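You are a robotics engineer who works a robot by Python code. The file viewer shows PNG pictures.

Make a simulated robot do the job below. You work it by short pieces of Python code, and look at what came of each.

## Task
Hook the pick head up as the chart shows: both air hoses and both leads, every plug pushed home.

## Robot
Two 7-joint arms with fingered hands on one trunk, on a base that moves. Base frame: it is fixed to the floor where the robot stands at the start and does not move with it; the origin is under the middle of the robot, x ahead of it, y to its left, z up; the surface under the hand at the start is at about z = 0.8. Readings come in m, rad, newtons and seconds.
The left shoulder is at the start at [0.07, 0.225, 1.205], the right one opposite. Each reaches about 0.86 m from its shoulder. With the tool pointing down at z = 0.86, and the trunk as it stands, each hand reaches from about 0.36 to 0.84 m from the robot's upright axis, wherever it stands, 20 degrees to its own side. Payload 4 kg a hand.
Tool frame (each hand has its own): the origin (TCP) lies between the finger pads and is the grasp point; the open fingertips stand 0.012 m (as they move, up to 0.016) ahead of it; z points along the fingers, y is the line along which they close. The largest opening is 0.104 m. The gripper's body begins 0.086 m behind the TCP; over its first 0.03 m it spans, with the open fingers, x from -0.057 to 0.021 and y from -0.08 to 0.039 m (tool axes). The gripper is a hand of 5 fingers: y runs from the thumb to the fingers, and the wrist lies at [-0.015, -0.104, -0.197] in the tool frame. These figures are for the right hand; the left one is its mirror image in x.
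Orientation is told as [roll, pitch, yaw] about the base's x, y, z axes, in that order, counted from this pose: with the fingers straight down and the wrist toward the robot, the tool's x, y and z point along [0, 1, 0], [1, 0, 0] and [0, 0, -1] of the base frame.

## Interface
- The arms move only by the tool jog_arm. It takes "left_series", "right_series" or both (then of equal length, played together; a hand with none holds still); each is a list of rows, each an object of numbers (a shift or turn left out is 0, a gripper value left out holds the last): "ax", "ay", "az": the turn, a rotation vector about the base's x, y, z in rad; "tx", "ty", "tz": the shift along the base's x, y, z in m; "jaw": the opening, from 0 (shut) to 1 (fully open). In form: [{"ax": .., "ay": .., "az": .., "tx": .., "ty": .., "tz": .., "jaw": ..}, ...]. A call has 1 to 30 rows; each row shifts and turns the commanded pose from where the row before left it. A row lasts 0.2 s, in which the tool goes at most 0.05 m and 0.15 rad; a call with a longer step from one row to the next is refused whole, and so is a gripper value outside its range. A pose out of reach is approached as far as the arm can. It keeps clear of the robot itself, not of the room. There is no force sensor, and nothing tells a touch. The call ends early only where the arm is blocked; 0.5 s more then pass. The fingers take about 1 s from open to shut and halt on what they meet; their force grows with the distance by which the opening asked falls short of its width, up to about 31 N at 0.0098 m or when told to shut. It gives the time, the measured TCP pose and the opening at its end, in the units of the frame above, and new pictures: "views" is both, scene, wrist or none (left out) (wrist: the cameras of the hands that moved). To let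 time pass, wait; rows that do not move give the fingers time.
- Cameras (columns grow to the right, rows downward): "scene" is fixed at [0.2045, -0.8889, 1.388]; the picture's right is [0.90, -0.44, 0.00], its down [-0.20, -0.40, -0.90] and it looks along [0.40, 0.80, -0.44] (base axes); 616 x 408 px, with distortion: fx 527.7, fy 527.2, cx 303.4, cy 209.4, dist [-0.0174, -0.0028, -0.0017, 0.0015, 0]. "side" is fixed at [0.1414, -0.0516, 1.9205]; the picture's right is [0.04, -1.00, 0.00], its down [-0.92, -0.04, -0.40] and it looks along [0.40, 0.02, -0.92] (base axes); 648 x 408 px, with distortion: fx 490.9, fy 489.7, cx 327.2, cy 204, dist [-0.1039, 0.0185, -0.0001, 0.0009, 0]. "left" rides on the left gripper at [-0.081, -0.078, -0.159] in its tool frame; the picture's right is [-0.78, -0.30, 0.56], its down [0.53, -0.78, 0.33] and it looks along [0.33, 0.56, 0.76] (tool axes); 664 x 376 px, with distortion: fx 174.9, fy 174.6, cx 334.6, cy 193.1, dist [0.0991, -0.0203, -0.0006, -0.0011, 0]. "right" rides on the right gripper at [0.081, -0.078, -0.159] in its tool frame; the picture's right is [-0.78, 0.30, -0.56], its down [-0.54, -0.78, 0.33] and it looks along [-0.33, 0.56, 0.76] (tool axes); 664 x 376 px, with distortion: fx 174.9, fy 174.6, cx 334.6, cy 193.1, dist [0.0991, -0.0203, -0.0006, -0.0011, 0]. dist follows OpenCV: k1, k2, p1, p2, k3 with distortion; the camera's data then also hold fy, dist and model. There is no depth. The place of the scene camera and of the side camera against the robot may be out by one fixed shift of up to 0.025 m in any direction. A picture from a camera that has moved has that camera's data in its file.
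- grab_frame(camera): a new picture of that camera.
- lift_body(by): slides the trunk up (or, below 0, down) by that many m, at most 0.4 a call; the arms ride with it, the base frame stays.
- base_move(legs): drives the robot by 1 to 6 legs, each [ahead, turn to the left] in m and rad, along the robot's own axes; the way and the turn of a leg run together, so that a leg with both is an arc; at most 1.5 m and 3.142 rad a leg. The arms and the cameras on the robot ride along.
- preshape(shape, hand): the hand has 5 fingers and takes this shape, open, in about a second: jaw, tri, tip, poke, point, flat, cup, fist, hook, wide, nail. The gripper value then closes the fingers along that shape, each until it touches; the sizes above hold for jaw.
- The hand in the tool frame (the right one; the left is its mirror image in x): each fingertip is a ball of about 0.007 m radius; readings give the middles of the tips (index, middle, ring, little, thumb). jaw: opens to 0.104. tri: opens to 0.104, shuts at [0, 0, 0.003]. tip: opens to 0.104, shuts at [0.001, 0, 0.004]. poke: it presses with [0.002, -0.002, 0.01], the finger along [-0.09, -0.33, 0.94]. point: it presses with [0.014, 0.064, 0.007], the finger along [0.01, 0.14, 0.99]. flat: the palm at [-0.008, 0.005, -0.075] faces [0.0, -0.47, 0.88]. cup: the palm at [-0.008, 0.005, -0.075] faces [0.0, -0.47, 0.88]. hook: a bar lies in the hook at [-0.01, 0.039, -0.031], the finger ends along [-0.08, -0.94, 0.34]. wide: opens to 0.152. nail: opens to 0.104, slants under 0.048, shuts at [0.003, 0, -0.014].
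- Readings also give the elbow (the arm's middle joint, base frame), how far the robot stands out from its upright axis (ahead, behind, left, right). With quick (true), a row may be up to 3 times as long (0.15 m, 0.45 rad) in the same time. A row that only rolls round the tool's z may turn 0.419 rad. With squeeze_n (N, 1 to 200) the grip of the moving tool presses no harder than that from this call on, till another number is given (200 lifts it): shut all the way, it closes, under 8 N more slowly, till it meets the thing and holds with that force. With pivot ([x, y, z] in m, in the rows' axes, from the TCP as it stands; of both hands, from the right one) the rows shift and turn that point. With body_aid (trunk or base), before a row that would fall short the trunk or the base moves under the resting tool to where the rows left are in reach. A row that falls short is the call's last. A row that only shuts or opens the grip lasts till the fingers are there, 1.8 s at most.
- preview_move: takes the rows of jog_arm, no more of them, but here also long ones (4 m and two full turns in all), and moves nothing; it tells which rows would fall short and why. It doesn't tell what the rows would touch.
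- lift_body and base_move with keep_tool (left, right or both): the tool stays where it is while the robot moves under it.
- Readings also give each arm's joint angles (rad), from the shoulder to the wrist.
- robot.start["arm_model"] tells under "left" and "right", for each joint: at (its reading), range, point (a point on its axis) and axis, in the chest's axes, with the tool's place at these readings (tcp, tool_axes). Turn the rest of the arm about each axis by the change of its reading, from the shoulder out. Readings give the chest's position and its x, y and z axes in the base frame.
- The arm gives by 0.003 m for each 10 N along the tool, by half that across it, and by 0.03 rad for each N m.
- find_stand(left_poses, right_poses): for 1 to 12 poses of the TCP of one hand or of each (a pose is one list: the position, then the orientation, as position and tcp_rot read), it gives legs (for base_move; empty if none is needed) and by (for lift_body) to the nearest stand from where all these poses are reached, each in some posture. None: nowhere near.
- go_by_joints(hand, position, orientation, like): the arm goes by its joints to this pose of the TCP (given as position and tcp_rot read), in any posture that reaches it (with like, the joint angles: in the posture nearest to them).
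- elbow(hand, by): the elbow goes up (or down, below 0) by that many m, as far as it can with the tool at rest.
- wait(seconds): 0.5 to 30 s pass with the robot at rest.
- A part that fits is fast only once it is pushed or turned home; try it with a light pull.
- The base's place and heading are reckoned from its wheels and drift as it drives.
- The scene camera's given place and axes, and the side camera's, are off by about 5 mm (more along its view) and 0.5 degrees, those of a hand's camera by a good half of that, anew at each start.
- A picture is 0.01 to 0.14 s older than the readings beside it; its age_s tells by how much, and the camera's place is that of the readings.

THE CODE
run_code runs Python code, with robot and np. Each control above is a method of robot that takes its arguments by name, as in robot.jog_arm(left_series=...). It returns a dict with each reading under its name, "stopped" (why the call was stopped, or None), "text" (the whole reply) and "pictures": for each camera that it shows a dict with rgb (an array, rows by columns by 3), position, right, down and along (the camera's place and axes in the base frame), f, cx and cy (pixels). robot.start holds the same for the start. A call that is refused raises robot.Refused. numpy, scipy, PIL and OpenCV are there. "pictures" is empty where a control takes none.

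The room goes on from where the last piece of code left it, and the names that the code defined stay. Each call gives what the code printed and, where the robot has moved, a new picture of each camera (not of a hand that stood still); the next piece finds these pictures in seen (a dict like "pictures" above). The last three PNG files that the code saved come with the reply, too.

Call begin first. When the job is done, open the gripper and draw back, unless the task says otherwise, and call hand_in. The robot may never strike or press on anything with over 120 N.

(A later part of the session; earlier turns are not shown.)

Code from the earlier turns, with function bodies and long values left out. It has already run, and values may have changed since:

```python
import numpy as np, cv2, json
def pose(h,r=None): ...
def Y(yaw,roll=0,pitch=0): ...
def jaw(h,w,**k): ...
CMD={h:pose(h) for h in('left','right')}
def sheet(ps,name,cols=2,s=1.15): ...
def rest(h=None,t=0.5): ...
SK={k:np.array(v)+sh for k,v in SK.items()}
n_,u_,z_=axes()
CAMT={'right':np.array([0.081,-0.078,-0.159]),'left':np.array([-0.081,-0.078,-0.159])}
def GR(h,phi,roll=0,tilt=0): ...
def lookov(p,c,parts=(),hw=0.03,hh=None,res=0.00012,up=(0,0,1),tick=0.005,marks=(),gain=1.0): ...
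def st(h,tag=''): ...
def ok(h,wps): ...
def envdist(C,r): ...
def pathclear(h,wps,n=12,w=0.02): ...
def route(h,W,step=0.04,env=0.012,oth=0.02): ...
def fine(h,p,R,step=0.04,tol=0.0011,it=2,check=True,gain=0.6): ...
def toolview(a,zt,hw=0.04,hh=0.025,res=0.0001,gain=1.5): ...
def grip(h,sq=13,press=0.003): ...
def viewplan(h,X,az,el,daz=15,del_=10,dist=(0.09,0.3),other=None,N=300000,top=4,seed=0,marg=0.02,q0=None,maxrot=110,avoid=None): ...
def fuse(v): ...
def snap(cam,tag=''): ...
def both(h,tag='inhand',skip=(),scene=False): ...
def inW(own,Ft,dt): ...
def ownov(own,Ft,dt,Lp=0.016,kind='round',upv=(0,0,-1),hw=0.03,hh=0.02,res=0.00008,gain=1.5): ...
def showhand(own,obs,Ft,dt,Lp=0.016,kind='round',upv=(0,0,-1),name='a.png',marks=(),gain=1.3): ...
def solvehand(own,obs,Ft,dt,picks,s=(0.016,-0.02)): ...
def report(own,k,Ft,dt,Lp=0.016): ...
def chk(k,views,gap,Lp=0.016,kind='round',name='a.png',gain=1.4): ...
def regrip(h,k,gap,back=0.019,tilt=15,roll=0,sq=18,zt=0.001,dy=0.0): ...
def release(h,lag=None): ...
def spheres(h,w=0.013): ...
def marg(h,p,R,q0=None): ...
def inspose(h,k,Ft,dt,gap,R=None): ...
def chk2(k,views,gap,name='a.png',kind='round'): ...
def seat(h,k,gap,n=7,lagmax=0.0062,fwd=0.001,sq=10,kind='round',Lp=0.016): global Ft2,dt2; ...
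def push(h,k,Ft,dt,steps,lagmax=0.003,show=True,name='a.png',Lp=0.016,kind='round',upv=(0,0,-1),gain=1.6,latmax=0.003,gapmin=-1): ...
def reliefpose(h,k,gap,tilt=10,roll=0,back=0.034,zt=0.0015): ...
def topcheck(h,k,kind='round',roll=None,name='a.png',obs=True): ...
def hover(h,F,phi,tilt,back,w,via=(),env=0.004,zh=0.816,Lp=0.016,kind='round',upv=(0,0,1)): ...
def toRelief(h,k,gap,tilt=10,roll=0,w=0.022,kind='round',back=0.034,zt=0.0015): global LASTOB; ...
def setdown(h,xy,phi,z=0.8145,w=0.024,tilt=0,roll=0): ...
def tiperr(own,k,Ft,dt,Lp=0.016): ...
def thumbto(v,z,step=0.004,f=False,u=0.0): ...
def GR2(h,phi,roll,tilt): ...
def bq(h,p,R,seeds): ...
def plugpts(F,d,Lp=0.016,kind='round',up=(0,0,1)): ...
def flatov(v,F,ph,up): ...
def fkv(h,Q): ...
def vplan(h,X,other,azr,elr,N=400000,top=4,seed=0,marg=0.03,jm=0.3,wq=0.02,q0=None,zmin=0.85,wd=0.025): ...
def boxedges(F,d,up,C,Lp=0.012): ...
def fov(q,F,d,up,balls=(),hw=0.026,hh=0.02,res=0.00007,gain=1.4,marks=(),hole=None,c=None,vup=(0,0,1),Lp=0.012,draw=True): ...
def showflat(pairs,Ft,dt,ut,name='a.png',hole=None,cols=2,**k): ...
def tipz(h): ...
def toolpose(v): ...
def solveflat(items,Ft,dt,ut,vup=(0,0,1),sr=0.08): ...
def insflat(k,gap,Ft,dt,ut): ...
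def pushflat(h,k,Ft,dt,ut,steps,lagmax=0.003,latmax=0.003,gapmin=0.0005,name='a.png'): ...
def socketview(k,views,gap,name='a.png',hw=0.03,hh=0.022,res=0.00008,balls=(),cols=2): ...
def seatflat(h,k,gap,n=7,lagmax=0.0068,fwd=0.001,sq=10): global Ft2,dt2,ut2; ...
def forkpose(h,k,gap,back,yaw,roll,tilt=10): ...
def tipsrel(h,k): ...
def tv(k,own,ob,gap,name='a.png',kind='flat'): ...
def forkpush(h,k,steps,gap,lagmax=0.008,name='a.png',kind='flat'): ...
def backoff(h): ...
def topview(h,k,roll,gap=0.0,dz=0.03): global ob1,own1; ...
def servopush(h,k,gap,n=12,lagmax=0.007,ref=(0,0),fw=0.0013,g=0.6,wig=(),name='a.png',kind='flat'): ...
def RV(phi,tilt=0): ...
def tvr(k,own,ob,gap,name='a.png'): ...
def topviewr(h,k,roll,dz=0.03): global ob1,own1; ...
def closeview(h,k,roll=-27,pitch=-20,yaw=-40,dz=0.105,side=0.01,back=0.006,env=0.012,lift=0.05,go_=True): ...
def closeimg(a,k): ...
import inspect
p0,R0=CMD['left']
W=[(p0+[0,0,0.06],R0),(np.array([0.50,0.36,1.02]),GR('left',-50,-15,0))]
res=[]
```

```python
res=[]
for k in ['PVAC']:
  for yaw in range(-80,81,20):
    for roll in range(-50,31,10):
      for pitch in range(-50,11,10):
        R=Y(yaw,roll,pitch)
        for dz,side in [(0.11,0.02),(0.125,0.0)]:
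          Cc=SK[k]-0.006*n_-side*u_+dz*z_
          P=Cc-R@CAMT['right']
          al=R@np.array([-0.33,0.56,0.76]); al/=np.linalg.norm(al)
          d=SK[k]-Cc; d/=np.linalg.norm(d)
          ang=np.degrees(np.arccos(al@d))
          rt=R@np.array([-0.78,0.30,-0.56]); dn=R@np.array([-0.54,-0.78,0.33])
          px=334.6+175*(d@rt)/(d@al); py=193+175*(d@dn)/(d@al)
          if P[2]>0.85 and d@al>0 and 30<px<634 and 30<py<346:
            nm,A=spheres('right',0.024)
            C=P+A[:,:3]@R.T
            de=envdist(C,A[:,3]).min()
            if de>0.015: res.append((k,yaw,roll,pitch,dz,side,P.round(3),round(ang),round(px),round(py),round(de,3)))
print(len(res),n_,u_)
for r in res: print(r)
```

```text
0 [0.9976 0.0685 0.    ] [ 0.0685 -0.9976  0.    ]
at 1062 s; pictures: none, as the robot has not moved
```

```python
R0=np.array([[0,1,0],[1,0,0],[0,0,-1]],float)
print(Y(45,-30,-35).round(3)); print(pose('right'))
print(pose('left')); print(CMD['left'])
st('left');st('right')
```

```text
[[-0.41   0.579  0.705]
 [ 0.815  0.579 -0.002]
 [-0.41   0.574 -0.709]]
(array([ 0.6195, -0.1984,  1.0214]), array([[-0.4118,  0.5791,  0.7036],
       [ 0.814 ,  0.5809, -0.0016],
       [-0.4097,  0.572 , -0.7106]]))
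(array([0.5033, 0.3583, 1.021 ]), array([[-0.786 , -0.2004, -0.5848],
       [-0.2947,  0.9531,  0.0695],
       [ 0.5435,  0.227 , -0.8082]]))
(array([0.5 , 0.36, 1.02]), array([[-0.7837, -0.2012, -0.5877],
       [-0.2981,  0.9518,  0.0717],
       [ 0.5449,  0.2314, -0.8059]]))
 left w 0.0253 tips [[-0.8, 18.6, 4.1], [8.6, -4.3, -46.5], [-0.1, -19.8, 2.4]] tcp [0.5033 0.3583 1.021 ] [ 33.9 -13.1 101.9]
 right w 0.024 tips [[0.0, 18.7, 4.3], [-7.8, -2.3, -47.2], [0.6, -20.3, 2.9]] tcp [ 0.6195 -0.1984  1.0214] [-30.  -34.9  45.1]
at 1062 s; pictures: none, as the robot has not moved
```

```python
for ang_ in [(-27,-20,-40),(-30,-30,-20),(-30,-30,-35)]:
    for k_ in ['PVAC','CAM']:
        closeview('right',k_,*ang_,0.115,side=0.04,go_=False)
```

```text
PVAC [ 0.62  -0.228  0.894] (np.float64(0.029), np.float64(0.208)) ok
CAM [ 0.624 -0.284  0.894] (np.float64(0.003), np.float64(0.258)) ok
PVAC [ 0.687 -0.227  0.92 ] (np.float64(0.019), np.float64(0.213)) ok
CAM [ 0.691 -0.283  0.92 ] (np.float64(-0.004), np.float64(0.268)) ok
PVAC [ 0.639 -0.236  0.92 ] (np.float64(0.03), np.float64(0.211)) ok
CAM [ 0.643 -0.292  0.92 ] (np.float64(0.009), np.float64(0.262)) ok
at 1062 s; pictures: scene, side
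```

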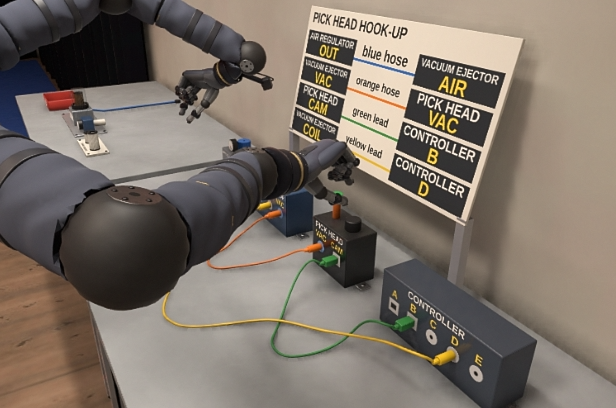

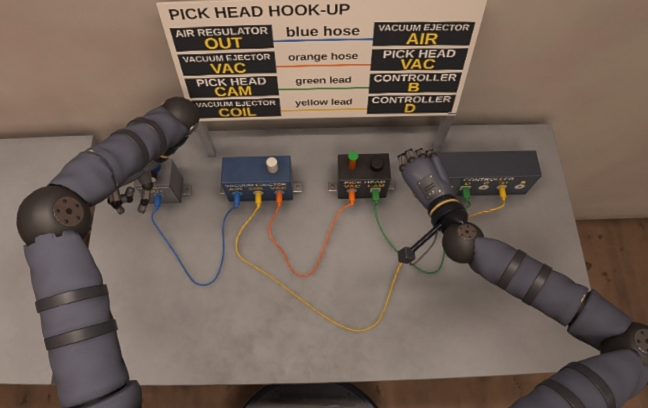

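```python
aP=closeview('right','PVAC',-27,-20,-40,0.115,side=0.04)
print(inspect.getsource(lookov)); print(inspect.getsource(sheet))
i1=closeimg(aP,'PVAC'); i2=closeimg(aP,'CAM')
print(type(i1))
```

```text
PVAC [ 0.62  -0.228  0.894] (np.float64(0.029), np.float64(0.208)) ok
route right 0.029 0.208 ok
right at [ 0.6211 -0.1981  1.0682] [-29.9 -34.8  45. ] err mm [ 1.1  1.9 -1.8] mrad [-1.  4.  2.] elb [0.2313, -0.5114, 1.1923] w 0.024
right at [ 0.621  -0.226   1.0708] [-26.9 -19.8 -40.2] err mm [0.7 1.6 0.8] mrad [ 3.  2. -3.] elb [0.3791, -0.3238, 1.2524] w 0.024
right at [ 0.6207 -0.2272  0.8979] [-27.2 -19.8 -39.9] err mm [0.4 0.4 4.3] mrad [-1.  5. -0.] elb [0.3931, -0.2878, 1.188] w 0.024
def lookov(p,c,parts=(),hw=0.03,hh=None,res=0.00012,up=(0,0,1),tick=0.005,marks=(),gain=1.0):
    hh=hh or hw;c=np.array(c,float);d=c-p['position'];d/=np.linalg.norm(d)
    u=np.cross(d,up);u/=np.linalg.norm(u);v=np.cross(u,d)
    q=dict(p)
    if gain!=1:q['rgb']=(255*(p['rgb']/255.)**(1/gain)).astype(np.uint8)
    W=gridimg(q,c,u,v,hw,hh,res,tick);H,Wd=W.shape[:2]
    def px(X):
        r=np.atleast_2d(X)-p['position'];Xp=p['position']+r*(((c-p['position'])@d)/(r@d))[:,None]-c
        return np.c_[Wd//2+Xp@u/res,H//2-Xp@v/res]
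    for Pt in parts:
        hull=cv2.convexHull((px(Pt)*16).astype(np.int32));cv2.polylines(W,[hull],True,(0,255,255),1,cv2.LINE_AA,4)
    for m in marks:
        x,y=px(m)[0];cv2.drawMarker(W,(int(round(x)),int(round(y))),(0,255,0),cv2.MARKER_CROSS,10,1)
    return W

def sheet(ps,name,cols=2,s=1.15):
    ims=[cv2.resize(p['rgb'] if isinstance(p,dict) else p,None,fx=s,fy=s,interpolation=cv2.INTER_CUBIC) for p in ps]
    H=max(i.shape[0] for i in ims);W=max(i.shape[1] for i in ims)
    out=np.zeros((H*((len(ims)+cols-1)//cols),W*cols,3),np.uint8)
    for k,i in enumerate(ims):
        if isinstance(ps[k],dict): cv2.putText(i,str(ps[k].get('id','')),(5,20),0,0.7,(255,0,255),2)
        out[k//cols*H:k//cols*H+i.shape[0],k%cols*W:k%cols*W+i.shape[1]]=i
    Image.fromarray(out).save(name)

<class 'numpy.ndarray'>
at 1068 s; pictures: scene, right, side
```

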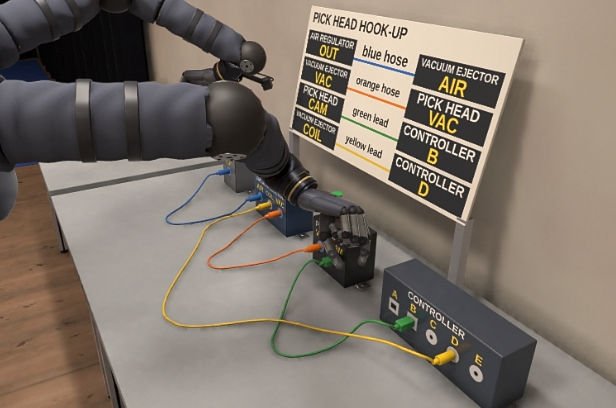

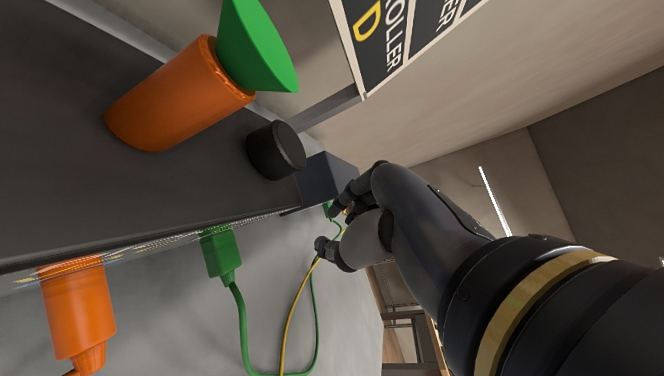

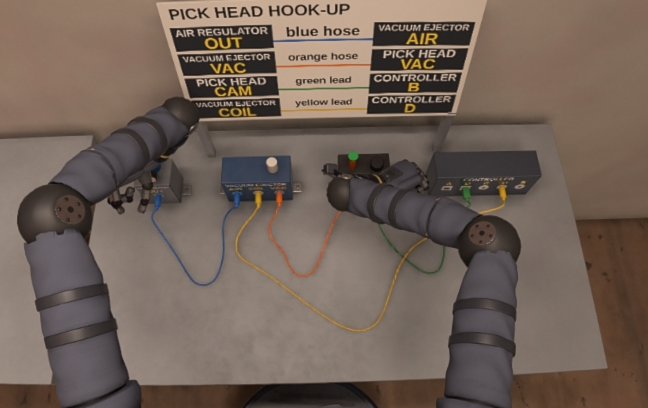

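```python
p_,R_=CMD['right']
route('right',[(p_-0.012*n_+0.012*u_,R_)],step=0.02,env=0.012);rest()
aQ=snap('right','closePH2')
i3=closeimg(aQ,'PVAC'); i4=closeimg(aQ,'CAM')
sheet([i1,i2,i3,i4],'ph_close.png',cols=2,s=1.0)
```

```text
route right 0.028 0.254 ok
right at [ 0.61   -0.2402  0.8958] [-27.  -19.9 -39.9] err mm [0.8 0.2 2.2] mrad [1. 1. 1.] elb [0.3904, -0.3008, 1.19] w 0.024
at 1069 s; pictures: scene, right, side, ph_close.png
```

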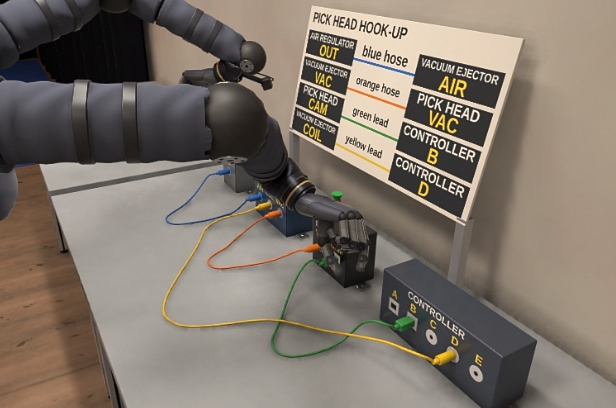

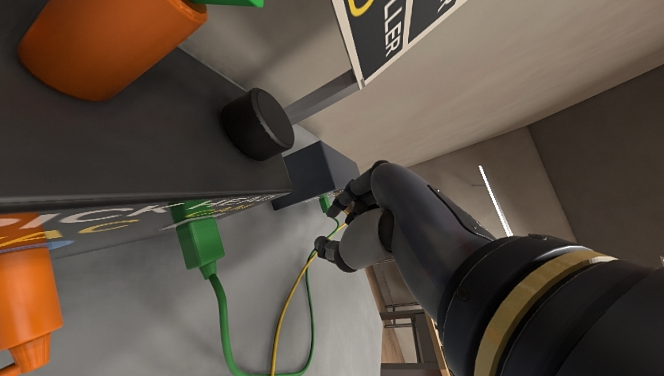

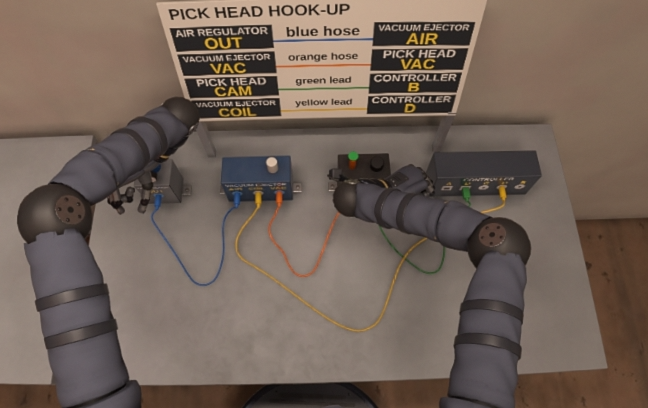

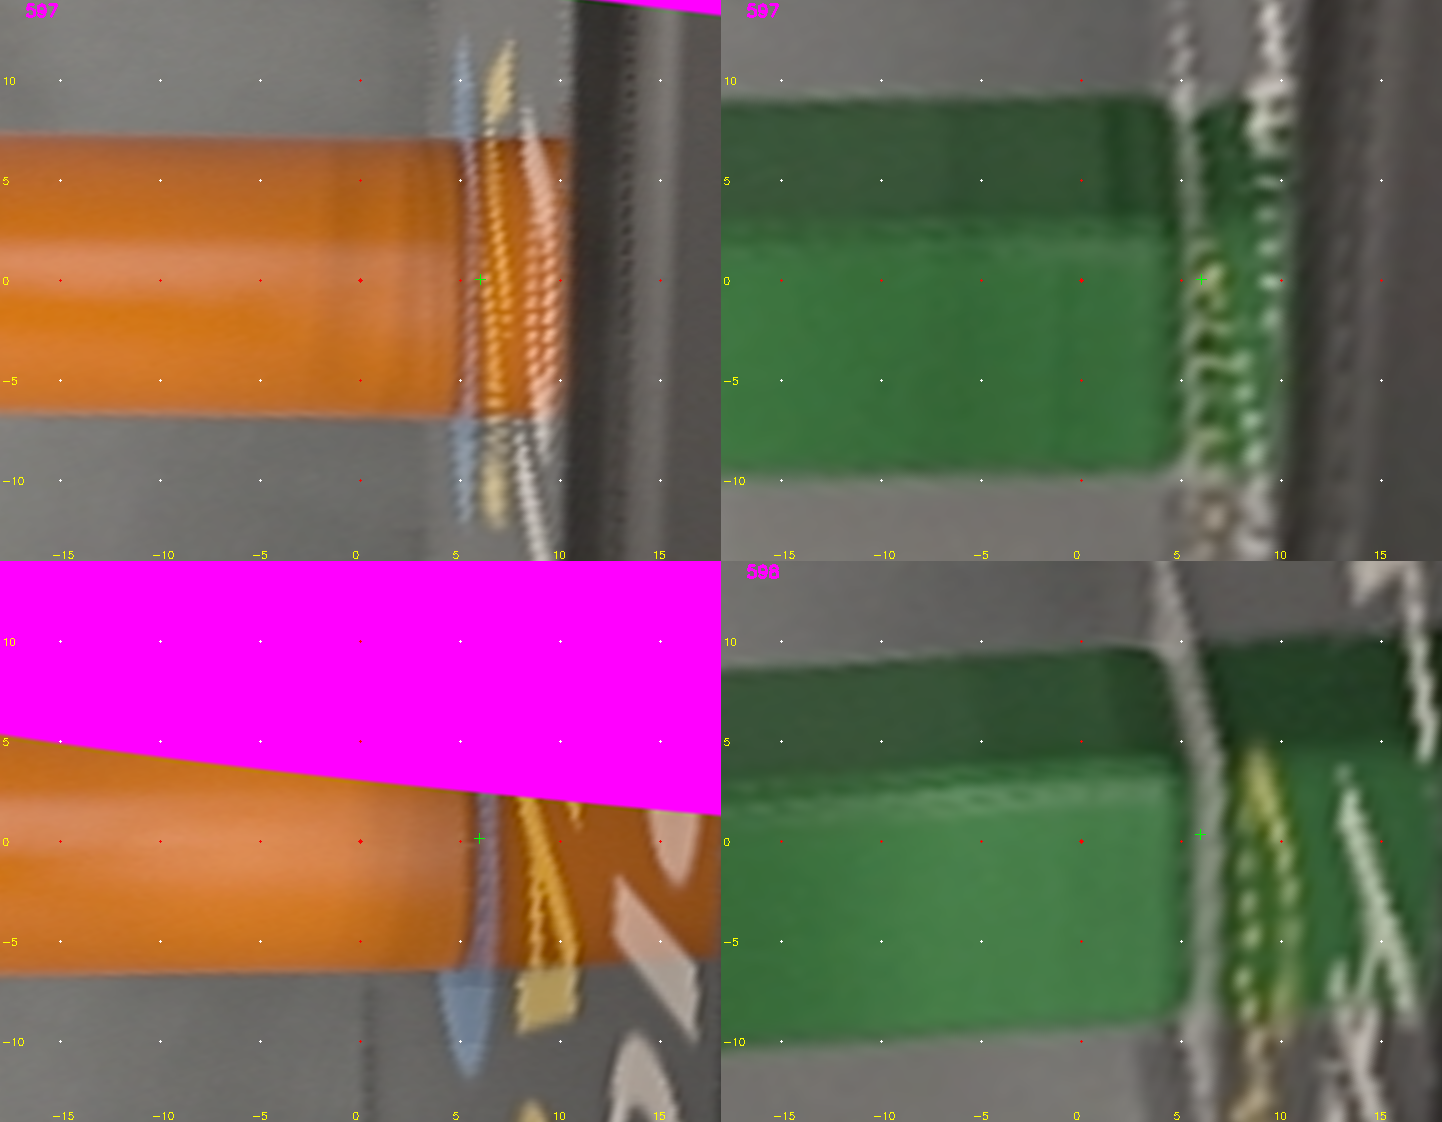

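```python
p_,R_=CMD['right']
Wr_=[(p_+np.array([-0.02,0,0.13]),R_),(np.array([0.48,-0.45,1.03]),GR2('right',70,10,15))]
print(pathclear('right',Wr_),ok('right',Wr_))
route('right',Wr_,step=0.03)
Wl_=[(np.array([0.46,0.42,1.04]),GR('left',-50,-15,0))]
print(pathclear('left',Wl_),ok('left',Wl_))
route('left',Wl_,step=0.03)
jaw('left',0.095,squeeze_n=200); jaw('right',0.095,squeeze_n=200)
r_=robot.wait(seconds=5)
print(r_['text'][:900])
```

```text
(np.float64(0.029), np.float64(0.23)) ok
route right 0.029 0.23 ok
right at [ 0.5892 -0.2391  1.0249] [-27.  -19.7 -39.9] err mm [0.  1.3 1.3] mrad [3. 4. 1.] elb [0.3748, -0.3287, 1.2812] w 0.024
right at [ 0.4818 -0.4501  1.0331] [ 15.2   9.9 -19.8] err mm [ 1.8 -0.1  3.1] mrad [ 3. -4.  2.] elb [0.0919, -0.5522, 1.2059] w 0.024
(np.float64(0.032), np.float64(0.573)) ok
route left 0.032 0.573 ok
left at [0.4584 0.4195 1.0402] [-0.  14.7 39.8] err mm [-1.6 -0.5  0.2] mrad [ 4. -4. -4.] elb [0.1373, 0.546, 1.24] w 0.0253
time_s: 1082.6
left_position: [0.4599, 0.4196, 1.039]
left_tcp_rot: [0.002, 0.258, 0.698]
left_grip_width: 0.0941
left_shape: tip
left_fingertips: [[0.0004, 0.0501, 0.0055], [0.0086, -0.0043, -0.0465], [0.0251, -0.0075, -0.0555], [0.0357, -0.0086, -0.063], [-0.0005, -0.0562, 0.0019]]
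left_joint angles: [2.215, 1.386, -2.121, 1.979, 1.335, -1.489, 1.271]
left_elbow: [0.1375, 0.5472, 1.2423]
right_position: [0.4817, -0.45, 1.0331]
right_tcp_rot: [0.266, 0.172, -0.346]
right_grip_width: 0.0913
right_shape: tip
right_fingertips: [[0.0003, 0.0536, 0.0032], [-0.0078, -0.0023, -0.0472], [-0.0256, -0.0061, -0.0559], [-0.0371, -0.0092, -0.0609], [-0.0002, -0.0563, 0.0024]]
right_joint angles: [2.039, 1.569, -1.95, 1.854, 1.484, -1.136, 0.761]
right_elbow: [0.0906, -0.5555, 1.2069]
trunk travel left (down, up): [-0.7, 0.24]
robot x, y, heading: [-0.0008, -0.0047, 0.005]
stands out: [0.542, 0.27, 0
at 1083 s; pictures: scene, right, left, side
```

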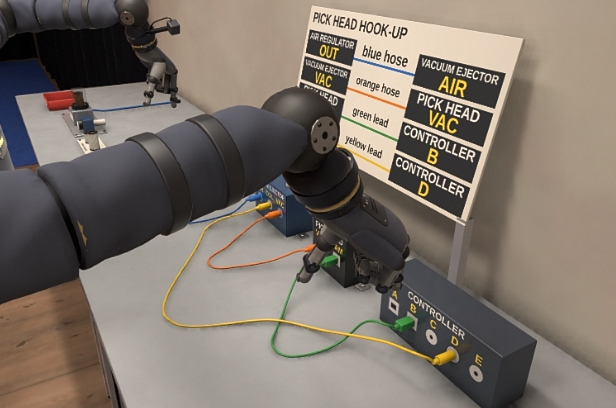

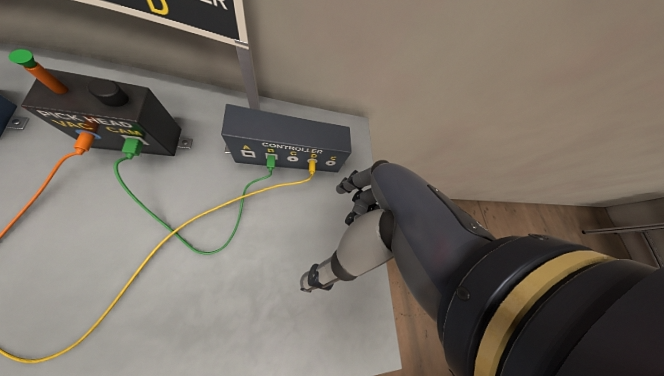

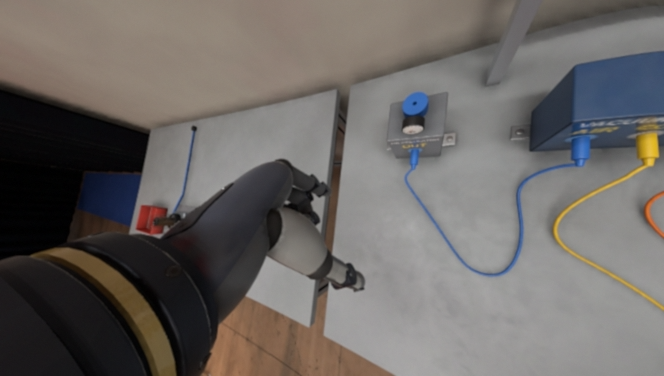

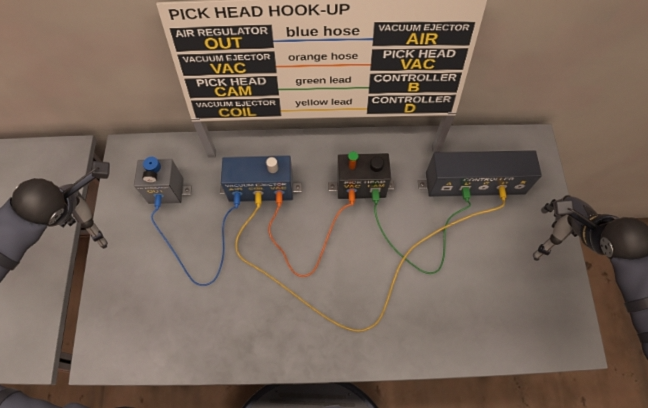

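Request:
hand_in()

```text
Handed in.
```

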